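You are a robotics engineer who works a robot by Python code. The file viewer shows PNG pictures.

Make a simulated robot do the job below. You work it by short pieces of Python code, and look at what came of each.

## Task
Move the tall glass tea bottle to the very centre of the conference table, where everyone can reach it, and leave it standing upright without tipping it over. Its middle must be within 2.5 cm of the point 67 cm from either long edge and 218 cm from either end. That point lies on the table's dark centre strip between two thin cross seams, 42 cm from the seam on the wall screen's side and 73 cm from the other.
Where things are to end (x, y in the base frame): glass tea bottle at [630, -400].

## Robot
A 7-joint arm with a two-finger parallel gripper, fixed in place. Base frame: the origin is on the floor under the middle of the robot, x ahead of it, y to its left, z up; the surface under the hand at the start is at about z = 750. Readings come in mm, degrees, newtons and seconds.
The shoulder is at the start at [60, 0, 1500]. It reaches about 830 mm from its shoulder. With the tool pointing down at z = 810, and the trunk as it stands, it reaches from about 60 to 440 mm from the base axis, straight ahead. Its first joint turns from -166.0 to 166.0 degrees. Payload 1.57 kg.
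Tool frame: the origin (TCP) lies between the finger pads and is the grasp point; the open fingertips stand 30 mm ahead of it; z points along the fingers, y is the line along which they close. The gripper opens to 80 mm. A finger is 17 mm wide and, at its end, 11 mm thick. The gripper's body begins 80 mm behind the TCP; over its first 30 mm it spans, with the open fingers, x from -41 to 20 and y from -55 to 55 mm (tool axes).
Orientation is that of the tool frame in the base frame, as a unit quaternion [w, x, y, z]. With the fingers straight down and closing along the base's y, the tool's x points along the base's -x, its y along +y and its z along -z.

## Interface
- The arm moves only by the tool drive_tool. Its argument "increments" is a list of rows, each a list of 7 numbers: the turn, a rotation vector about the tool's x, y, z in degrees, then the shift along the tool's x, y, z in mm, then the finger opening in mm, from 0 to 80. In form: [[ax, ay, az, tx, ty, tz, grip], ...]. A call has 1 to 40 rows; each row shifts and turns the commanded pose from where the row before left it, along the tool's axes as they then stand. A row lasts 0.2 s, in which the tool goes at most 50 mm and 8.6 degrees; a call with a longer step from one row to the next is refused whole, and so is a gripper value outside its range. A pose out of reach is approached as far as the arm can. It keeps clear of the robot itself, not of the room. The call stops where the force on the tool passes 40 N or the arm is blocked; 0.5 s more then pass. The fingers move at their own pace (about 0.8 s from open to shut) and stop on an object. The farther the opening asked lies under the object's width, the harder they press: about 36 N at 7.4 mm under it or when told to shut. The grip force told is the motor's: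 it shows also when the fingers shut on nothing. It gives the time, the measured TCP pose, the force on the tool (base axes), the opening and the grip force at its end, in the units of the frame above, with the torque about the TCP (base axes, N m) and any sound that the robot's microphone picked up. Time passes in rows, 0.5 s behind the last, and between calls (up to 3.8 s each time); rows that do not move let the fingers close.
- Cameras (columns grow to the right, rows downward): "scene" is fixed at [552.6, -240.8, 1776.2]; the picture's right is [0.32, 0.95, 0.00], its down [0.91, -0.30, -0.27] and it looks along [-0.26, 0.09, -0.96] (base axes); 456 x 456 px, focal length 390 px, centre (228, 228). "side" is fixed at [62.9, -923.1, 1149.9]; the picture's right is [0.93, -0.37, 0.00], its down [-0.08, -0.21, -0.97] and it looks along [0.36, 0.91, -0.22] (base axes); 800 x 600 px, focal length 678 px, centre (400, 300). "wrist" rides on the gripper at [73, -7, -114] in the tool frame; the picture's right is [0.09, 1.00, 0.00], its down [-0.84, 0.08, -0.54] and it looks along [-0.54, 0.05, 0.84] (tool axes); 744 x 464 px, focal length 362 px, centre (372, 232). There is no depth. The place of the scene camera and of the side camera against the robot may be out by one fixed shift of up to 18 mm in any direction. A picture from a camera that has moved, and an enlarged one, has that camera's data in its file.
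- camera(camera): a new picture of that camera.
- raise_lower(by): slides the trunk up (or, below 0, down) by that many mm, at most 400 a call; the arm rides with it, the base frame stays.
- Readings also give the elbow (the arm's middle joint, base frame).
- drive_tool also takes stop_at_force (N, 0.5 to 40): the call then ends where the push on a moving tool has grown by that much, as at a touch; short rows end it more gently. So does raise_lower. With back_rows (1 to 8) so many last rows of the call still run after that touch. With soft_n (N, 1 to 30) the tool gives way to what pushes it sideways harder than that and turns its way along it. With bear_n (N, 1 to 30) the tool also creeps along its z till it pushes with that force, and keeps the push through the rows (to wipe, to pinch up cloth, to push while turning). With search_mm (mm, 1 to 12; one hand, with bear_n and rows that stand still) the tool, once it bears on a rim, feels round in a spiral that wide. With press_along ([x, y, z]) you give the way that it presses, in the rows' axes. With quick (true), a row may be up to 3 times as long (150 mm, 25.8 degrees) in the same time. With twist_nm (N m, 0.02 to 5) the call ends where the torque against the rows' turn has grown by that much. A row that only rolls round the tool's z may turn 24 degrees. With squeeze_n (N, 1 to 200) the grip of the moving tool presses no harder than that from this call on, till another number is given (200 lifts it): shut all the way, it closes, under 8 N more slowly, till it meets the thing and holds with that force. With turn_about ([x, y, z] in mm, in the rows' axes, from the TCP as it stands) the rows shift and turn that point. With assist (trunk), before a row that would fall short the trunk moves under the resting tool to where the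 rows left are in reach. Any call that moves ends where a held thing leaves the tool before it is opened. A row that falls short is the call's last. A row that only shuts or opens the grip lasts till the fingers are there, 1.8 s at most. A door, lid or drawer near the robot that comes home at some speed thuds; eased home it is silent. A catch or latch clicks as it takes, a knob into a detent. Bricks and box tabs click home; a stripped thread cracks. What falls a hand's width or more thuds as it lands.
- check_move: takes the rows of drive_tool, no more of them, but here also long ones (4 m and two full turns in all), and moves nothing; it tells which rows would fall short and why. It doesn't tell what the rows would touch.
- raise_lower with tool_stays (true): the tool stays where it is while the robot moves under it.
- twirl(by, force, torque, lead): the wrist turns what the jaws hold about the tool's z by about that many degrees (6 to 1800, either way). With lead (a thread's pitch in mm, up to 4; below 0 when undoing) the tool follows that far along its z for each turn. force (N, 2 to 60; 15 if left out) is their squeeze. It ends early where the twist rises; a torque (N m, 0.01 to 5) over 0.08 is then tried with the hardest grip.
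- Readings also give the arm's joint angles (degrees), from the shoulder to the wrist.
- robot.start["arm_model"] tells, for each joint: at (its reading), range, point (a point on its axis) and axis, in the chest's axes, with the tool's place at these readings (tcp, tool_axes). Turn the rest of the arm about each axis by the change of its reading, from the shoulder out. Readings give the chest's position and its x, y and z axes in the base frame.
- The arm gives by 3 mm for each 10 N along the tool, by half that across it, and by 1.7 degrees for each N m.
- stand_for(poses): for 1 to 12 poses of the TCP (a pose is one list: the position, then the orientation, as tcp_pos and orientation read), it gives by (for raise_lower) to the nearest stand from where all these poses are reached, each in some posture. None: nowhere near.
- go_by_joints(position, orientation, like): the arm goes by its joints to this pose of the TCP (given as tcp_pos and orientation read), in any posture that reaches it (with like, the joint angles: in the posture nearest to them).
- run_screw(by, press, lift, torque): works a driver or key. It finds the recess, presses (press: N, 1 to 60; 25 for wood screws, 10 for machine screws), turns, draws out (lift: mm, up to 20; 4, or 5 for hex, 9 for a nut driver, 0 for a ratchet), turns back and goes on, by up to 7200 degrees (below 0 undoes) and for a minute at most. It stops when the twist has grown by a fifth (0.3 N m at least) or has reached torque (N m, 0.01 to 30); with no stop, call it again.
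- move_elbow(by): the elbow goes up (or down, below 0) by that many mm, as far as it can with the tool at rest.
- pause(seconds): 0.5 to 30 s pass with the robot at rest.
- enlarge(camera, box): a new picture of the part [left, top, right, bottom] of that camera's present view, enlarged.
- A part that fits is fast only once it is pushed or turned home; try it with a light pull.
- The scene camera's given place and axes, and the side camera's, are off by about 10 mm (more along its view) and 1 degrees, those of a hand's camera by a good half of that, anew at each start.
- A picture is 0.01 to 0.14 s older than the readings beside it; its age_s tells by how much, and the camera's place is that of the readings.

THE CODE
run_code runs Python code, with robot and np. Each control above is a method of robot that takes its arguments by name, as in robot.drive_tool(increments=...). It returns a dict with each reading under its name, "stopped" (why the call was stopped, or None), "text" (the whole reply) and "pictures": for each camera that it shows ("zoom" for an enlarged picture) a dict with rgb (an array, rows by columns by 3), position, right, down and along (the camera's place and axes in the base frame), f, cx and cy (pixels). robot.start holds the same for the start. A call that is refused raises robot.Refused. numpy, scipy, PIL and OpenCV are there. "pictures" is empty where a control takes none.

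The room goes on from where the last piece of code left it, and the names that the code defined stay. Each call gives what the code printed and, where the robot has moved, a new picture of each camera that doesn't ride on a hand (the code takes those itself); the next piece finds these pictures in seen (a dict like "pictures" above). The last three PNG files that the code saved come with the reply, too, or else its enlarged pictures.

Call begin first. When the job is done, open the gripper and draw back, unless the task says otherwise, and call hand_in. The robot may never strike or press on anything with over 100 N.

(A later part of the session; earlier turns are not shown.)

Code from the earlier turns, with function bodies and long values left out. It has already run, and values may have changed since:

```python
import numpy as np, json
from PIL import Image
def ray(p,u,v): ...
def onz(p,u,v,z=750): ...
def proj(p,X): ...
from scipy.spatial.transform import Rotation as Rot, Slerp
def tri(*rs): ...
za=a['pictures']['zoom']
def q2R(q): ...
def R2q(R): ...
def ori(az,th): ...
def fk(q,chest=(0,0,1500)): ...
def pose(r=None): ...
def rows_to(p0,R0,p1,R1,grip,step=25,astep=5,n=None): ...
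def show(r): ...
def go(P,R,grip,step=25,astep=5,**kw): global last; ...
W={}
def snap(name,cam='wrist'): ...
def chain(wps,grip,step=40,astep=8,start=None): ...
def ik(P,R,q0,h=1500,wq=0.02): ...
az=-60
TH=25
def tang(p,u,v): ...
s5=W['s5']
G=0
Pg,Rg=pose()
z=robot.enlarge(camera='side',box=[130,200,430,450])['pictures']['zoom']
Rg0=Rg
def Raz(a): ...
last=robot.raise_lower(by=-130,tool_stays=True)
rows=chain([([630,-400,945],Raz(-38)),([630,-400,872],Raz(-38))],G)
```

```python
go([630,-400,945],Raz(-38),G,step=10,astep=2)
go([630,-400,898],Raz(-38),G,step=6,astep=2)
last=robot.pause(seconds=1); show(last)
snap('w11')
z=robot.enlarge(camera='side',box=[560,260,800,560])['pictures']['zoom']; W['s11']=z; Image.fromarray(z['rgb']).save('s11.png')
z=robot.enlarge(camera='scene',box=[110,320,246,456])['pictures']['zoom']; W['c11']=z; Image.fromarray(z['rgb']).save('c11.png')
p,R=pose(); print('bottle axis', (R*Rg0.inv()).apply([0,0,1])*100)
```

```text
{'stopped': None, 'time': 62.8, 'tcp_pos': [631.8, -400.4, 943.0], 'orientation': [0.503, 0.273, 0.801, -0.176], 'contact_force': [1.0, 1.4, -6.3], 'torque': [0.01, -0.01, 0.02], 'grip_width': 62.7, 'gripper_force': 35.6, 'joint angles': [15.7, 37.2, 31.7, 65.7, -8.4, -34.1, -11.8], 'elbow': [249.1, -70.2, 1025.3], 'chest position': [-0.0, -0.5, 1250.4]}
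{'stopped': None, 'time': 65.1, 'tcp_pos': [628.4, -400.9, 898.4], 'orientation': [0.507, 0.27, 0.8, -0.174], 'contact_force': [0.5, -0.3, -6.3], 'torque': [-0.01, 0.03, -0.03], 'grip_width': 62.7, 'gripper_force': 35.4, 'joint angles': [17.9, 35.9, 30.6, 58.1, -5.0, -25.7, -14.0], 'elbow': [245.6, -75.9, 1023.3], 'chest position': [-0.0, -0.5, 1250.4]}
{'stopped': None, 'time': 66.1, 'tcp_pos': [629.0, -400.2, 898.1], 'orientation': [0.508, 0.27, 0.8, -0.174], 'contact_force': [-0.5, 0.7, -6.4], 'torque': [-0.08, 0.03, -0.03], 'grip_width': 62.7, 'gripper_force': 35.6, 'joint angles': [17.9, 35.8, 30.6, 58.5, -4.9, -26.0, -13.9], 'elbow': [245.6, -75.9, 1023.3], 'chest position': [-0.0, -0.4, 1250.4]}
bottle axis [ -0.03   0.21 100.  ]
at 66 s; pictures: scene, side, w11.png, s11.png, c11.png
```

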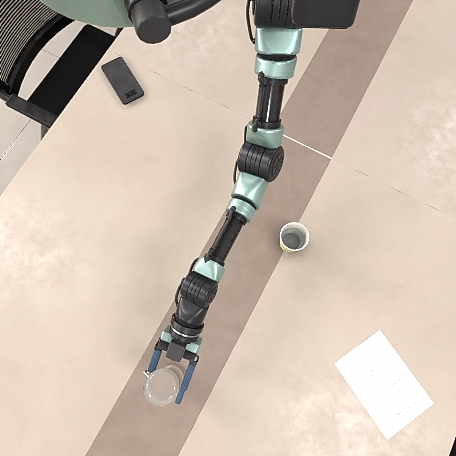

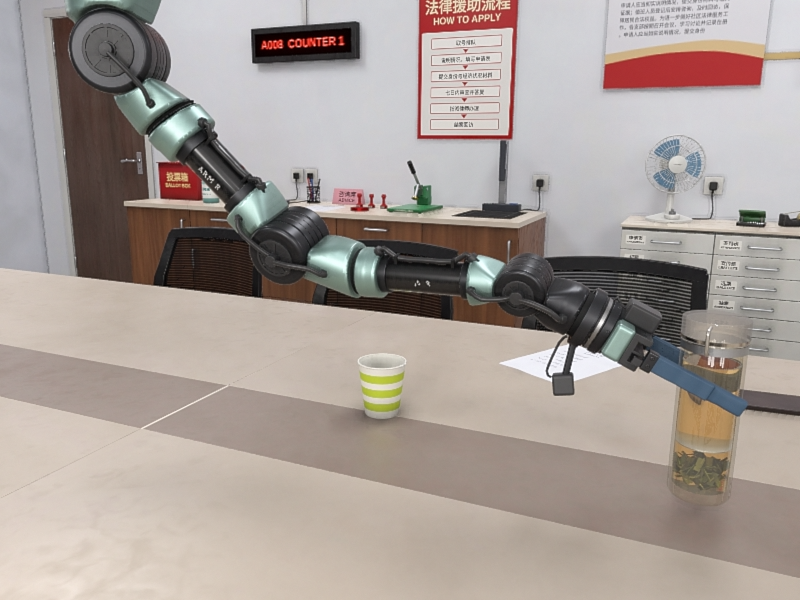

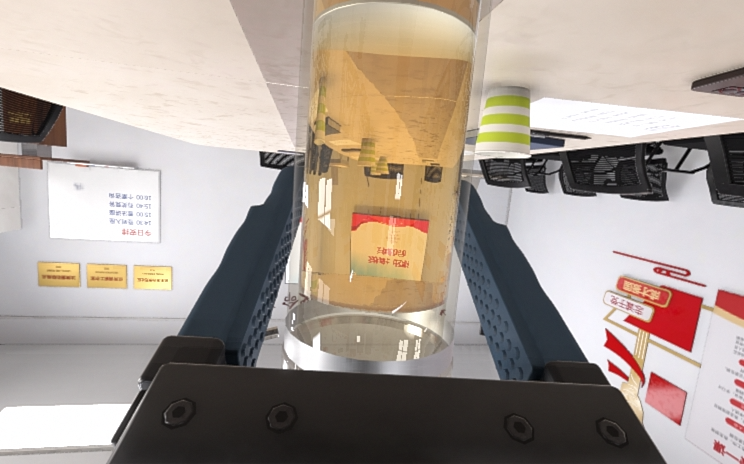

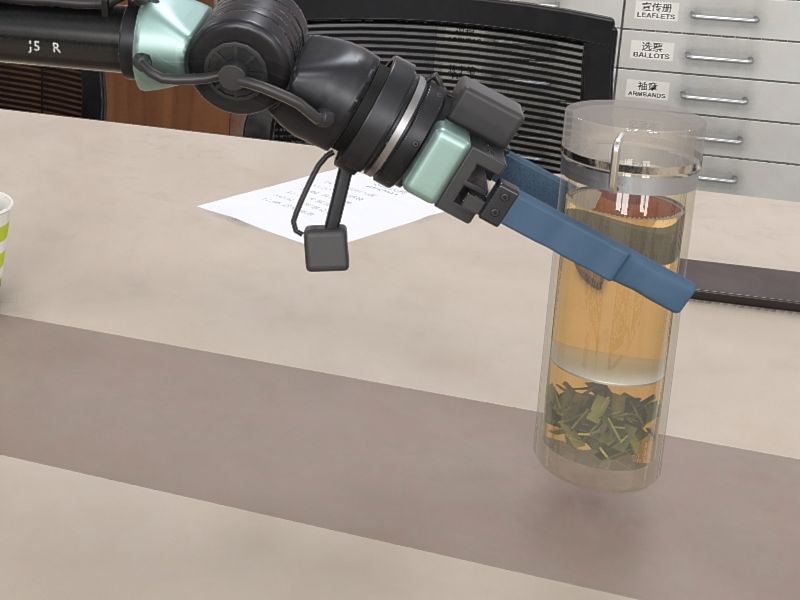

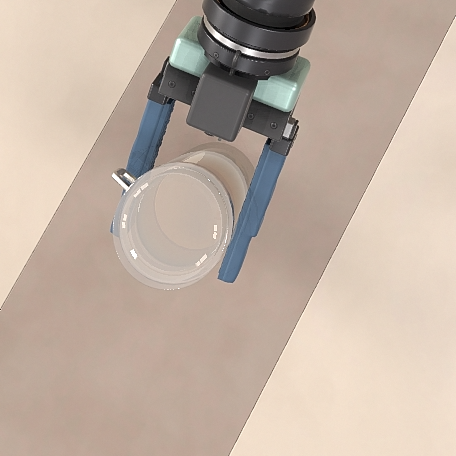

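```python
c=W['c11']
top=onz(c,172,228,969)[:2]
L1,L2=onz(c,0,310)[:2],onz(c,178,0)[:2]; R1,R2=onz(c,228,456)[:2],onz(c,456,17)[:2]
def dl(X,a,b):
    t=(b-a)/np.linalg.norm(b-a); return t[0]*(X-a)[1]-t[1]*(X-a)[0]
print('scene',top,'to edges',dl(top,L1,L2),dl(top,R1,R2))
s1,s2=onz(za,172,29)[:2],onz(za,355,117)[:2]
print('to near seam',np.linalg.norm(top-(s1+s2)/2))
s=W['s11']
bot=onz(s,598,463,769)[:2]; print('side',bot,'to edges',dl(bot,onz(s,0,315)[:2],onz(s,800,456)[:2]),dl(bot,onz(s,0,455)[:2],onz(s,685,600)[:2]),'to near seam',np.linalg.norm(bot-(onz(s5,68,548)[:2]+onz(s5,275,446)[:2])/2))
w=W['w11']; print('wrist far seam',onz(w,266,84),'strip left edge',onz(w,230,0),onz(w,266,84))
```

```text
scene [ 599.65 -391.97] to edges -98.87552133257518 93.2955363842124
to near seam 723.3701042332126
side [ 629.9  -398.89] to edges -96.88915582523921 91.86421004779562 to near seam 734.9989886551178
wrist far seam [ 879.51 -787.08  750.  ] strip left edge [ 695.54 -600.38  750.  ] [ 879.51 -787.08  750.  ]
at 66 s; pictures: none, as the robot has not moved
```

```python
go([630,-400,884],Raz(-38),G,step=3,stop_at_force=4)
last=robot.pause(seconds=0.6); show(last)
go([630,-400,875],Raz(-38),G,step=0.7,stop_at_force=4)
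last=robot.pause(seconds=1); show(last)
```

```text
{'stopped': None, 'time': 67.4, 'tcp_pos': [629.9, -399.9, 884.8], 'orientation': [0.506, 0.274, 0.798, -0.177], 'contact_force': [-0.3, 0.7, -7.2], 'torque': [0.0, -0.01, 0.01], 'grip_width': 62.7, 'gripper_force': 35.4, 'joint angles': [18.1, 36.5, 31.1, 54.8, -6.3, -22.8, -13.1], 'elbow': [243.0, -76.5, 1022.8], 'chest position': [-0.0, -0.5, 1250.4]}
{'stopped': None, 'time': 68.0, 'tcp_pos': [630.0, -399.7, 885.0], 'orientation': [0.507, 0.273, 0.799, -0.176], 'contact_force': [0.9, 0.5, -7.1], 'torque': [-0.04, 0.03, 0.01], 'grip_width': 62.7, 'gripper_force': 35.5, 'joint angles': [18.0, 36.5, 31.1, 54.9, -6.3, -22.9, -13.1], 'elbow': [246.5, -74.5, 1023.8], 'chest position': [-0.0, -0.4, 1250.4]}
{'stopped': "stopped in row 13: the force on the tool changed by as much as was asked; the commanded pose now lies on the row's line, as far along as the tool got", 'time': 71.1, 'tcp_pos': [629.3, -400.0, 878.9], 'orientation': [0.508, 0.273, 0.798, -0.176], 'contact_force': [1.4, 0.3, -3.2], 'torque': [0.07, -0.06, 0.0], 'grip_width': 62.7, 'gripper_force': 35.7, 'joint angles': [18.6, 36.8, 30.8, 53.0, -6.0, -21.3, -13.3], 'elbow': [247.0, -79.6, 1025.1], 'chest position': [-0.3, -0.2, 1250.4]}
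{'stopped': None, 'time': 72.1, 'tcp_pos': [629.3, -400.0, 878.8], 'orientation': [0.506, 0.274, 0.798, -0.175], 'contact_force': [-0.5, 0.1, -3.9], 'torque': [-0.01, -0.03, 0.01], 'grip_width': 62.7, 'gripper_force': 35.9, 'joint angles': [18.6, 36.8, 30.9, 53.0, -6.1, -21.5, -13.2], 'elbow': [247.0, -79.6, 1025.1], 'chest position': [-0.4, -0.2, 1250.4]}
at 72 s; pictures: scene, side
```

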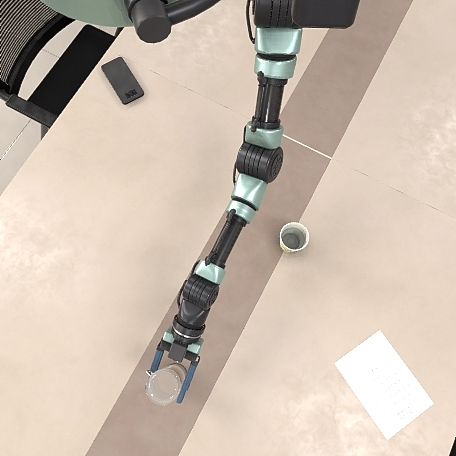

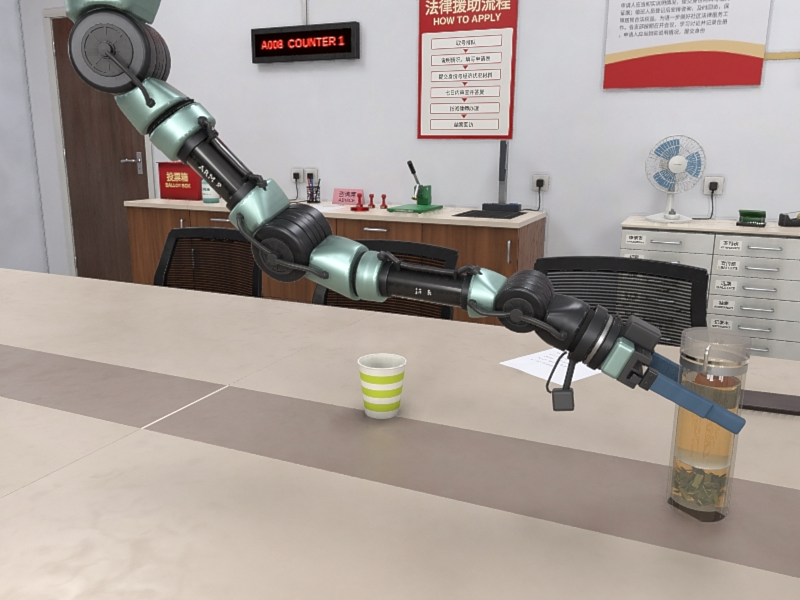

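```python
p,R=pose()
dz=R.inv().apply([0,0,-0.35])
last=robot.drive_tool(increments=[[0,0,0,*map(float,dz),0]]*2,stop_at_force=5); show(last)
last=robot.pause(seconds=1); show(last)
last=robot.drive_tool(increments=[[0,0,0,0,0,0,g] for g in (58,62,66,70,75,80,80,80)]); show(last)
last=robot.pause(seconds=1); show(last)
snap('w12')
z=robot.enlarge(camera='scene',box=[110,320,246,456])['pictures']['zoom']; W['c12']=z; Image.fromarray(z['rgb']).save('c12.png')
```

```text
{'stopped': None, 'time': 72.7, 'tcp_pos': [629.3, -400.0, 878.8], 'orientation': [0.506, 0.274, 0.798, -0.175], 'contact_force': [-0.3, -0.3, -4.4], 'torque': [-0.02, -0.04, -0.01], 'grip_width': 62.7, 'gripper_force': 35.7, 'joint angles': [18.6, 36.8, 30.9, 53.0, -6.1, -21.5, -13.2], 'elbow': [247.0, -79.6, 1025.1], 'chest position': [-0.4, -0.2, 1250.4]}
{'stopped': None, 'time': 73.7, 'tcp_pos': [629.3, -400.0, 878.9], 'orientation': [0.506, 0.274, 0.798, -0.175], 'contact_force': [-1.2, 0.6, -3.1], 'torque': [-0.03, -0.02, -0.04], 'grip_width': 62.7, 'gripper_force': 35.9, 'joint angles': [18.6, 36.8, 30.9, 53.0, -6.1, -21.5, -13.2], 'elbow': [247.0, -79.6, 1025.1], 'chest position': [-0.4, -0.2, 1250.4]}
{'stopped': None, 'time': 76.2, 'tcp_pos': [630.5, -399.0, 876.9], 'orientation': [0.509, 0.274, 0.797, -0.175], 'contact_force': [0.2, -0.6, -0.1], 'torque': [-0.02, 0.03, 0.03], 'grip_width': 79.5, 'gripper_force': 0.0, 'joint angles': [18.8, 36.7, 30.7, 52.3, -5.7, -20.6, -13.4], 'elbow': [247.0, -79.6, 1025.1], 'chest position': [-0.7, 0.0, 1250.4]}
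{'stopped': None, 'time': 77.2, 'tcp_pos': [630.6, -399.1, 877.2], 'orientation': [0.509, 0.274, 0.797, -0.176], 'contact_force': [0.4, 0.3, 0.3], 'torque': [0.0, 0.0, -0.01], 'grip_width': 79.5, 'gripper_force': 0.1, 'joint angles': [18.8, 36.8, 30.7, 52.3, -5.7, -20.6, -13.4], 'elbow': [247.0, -79.6, 1025.1], 'chest position': [-0.7, 0.0, 1250.4]}
at 77 s; pictures: scene, side, w12.png, c12.png
```

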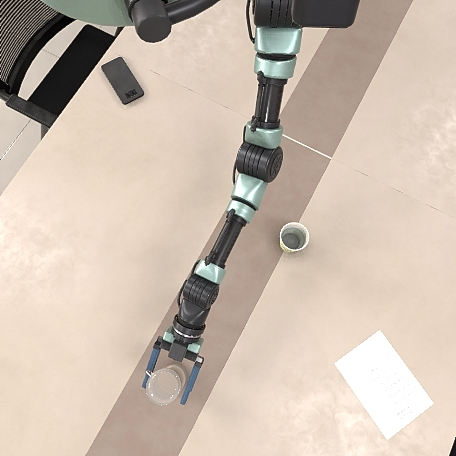

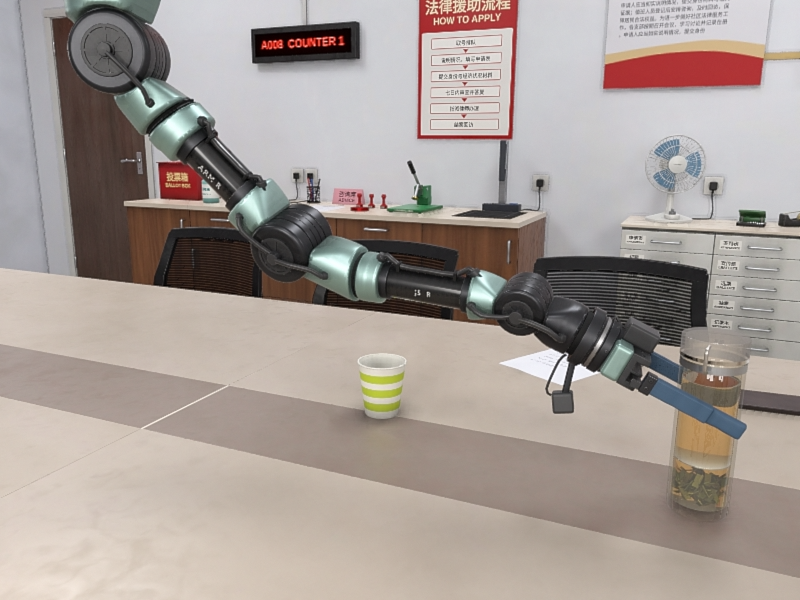

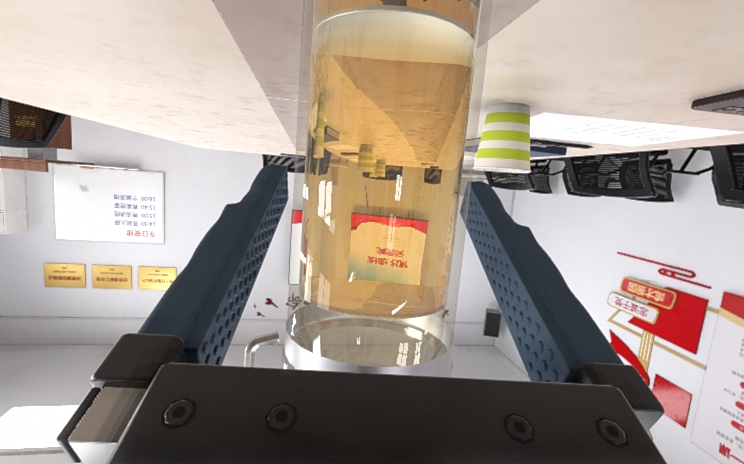

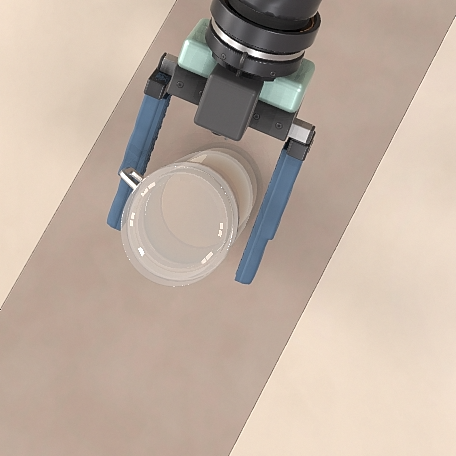

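```python
p,R=pose()
zt=R.apply([0,0,1]); dh=np.array([zt[0],zt[1],0]); dh/=np.linalg.norm(dh)
r=go(p-70*dh,R,80,step=5,stop_at_force=3)
assert r['stopped'] is None
go(p-130*dh+[0,0,20],R,80,step=10)
last=robot.raise_lower(by=150); show(last)
go(np.array(last['tcp_pos'])-30*dh,ori(-38,50),80,step=10,astep=3)
last=robot.pause(seconds=2); show(last)
snap('w13')
z=robot.enlarge(camera='side',box=[560,280,800,560])['pictures']['zoom']; W['s13']=z; Image.fromarray(z['rgb']).save('s13.png')
z=robot.enlarge(camera='scene',box=[110,320,246,456])['pictures']['zoom']; W['c13']=z; Image.fromarray(z['rgb']).save('c13.png')
print('target in wrist',proj(W['w13'],[630,-400,750]),proj(W['w13'],[630,-400,950]))
print('target in side',proj(W['s13'],[630,-400,750]),proj(W['s13'],[630,-400,950]))
```

```text
{'stopped': None, 'time': 80.4, 'tcp_pos': [574.5, -357.6, 876.0], 'orientation': [0.508, 0.275, 0.797, -0.176], 'contact_force': [-0.4, 0.3, 0.2], 'torque': [-0.02, 0.02, -0.03], 'grip_width': 79.5, 'gripper_force': 0.0, 'joint angles': [9.3, 20.3, 32.7, 77.3, -5.0, -29.5, -6.4], 'elbow': [182.6, -35.9, 979.1], 'chest position': [-0.2, -0.3, 1249.7]}
{'stopped': None, 'time': 82.2, 'tcp_pos': [528.5, -318.0, 897.7], 'orientation': [0.509, 0.274, 0.797, -0.175], 'contact_force': [-0.5, -0.3, -0.3], 'torque': [0.03, 0.01, -0.05], 'grip_width': 79.5, 'gripper_force': 0.0, 'joint angles': [2.2, 7.5, 32.8, 96.6, -7.6, -37.8, 3.6], 'elbow': [125.6, -15.5, 953.5], 'chest position': [-0.1, -0.3, 1249.7]}
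{'stopped': None, 'time': 84.5, 'tcp_pos': [528.2, -318.1, 1046.6], 'orientation': [0.508, 0.275, 0.797, -0.176], 'contact_force': [-1.0, -0.4, -0.1], 'torque': [0.0, 0.01, 0.03], 'grip_width': 79.5, 'gripper_force': 0.1, 'joint angles': [1.4, 7.6, 33.8, 96.4, -7.5, -37.6, 3.4], 'elbow': [124.3, -18.1, 1106.4], 'chest position': [0.3, -0.2, 1398.7]}
{'stopped': None, 'time': 86.8, 'tcp_pos': [504.6, -298.3, 1048.2], 'orientation': [0.325, 0.306, 0.888, -0.111], 'contact_force': [0.5, 0.2, -1.1], 'torque': [0.01, 0.02, 0.0], 'grip_width': 79.5, 'gripper_force': 0.0, 'joint angles': [4.5, 17.6, 33.7, 100.5, -8.2, -74.7, -3.3], 'elbow': [175.2, -24.7, 1123.3], 'chest position': [0.1, -0.2, 1398.7]}
{'stopped': None, 'time': 88.8, 'tcp_pos': [505.0, -298.3, 1048.3], 'orientation': [0.325, 0.306, 0.888, -0.111], 'contact_force': [0.5, 0.4, -0.3], 'torque': [0.01, -0.01, -0.03], 'grip_width': 79.5, 'gripper_force': 0.1, 'joint angles': [4.5, 17.6, 33.7, 100.4, -8.3, -74.7, -3.3], 'elbow': [175.2, -24.7, 1123.3], 'chest position': [0.2, -0.2, 1398.7]}
target in wrist [376.58   1.18] [364.13 176.17]
target in side [581.82 487.08] [621.55 121.88]
at 89 s; pictures: scene, side, w13.png, s13.png, c13.png
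```

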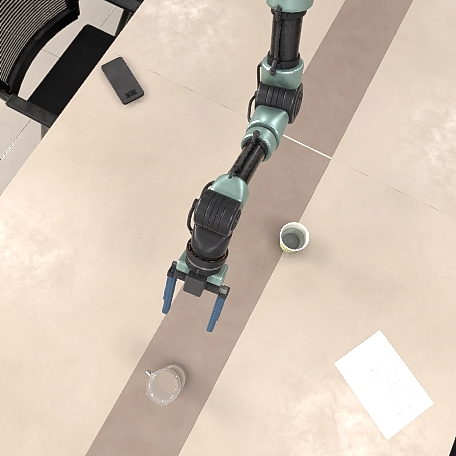

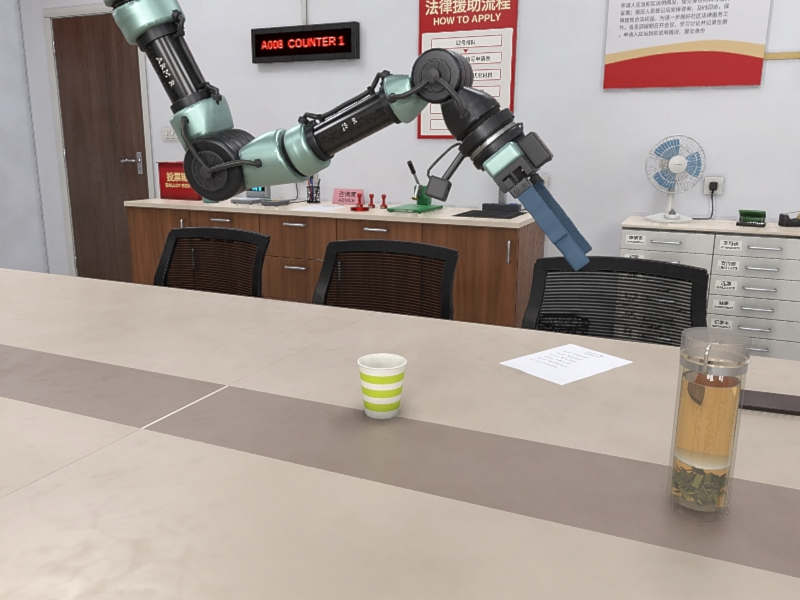

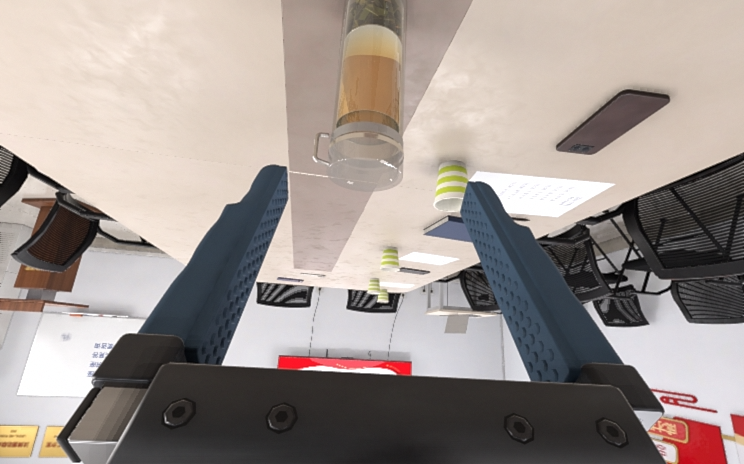

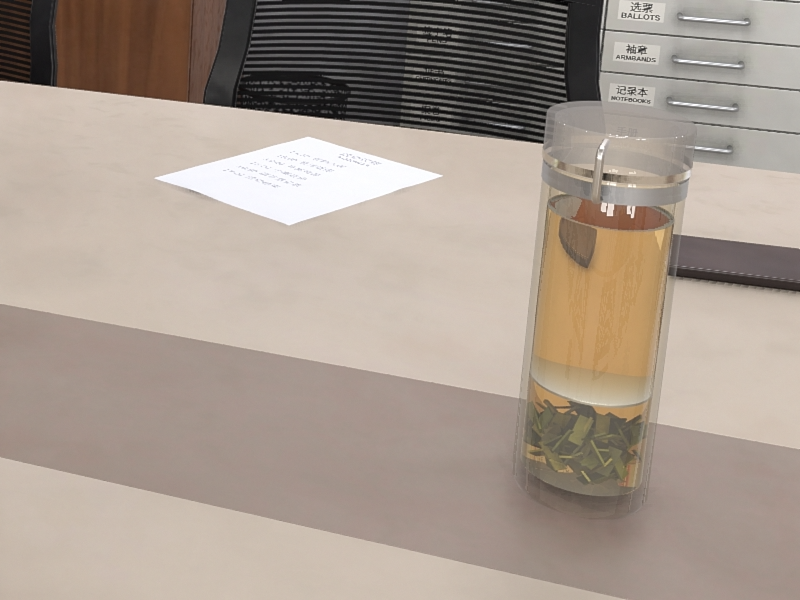

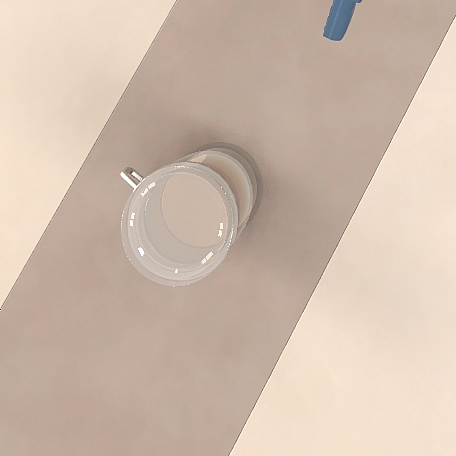

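Request:
hand_in()

```text
Handed in.
```

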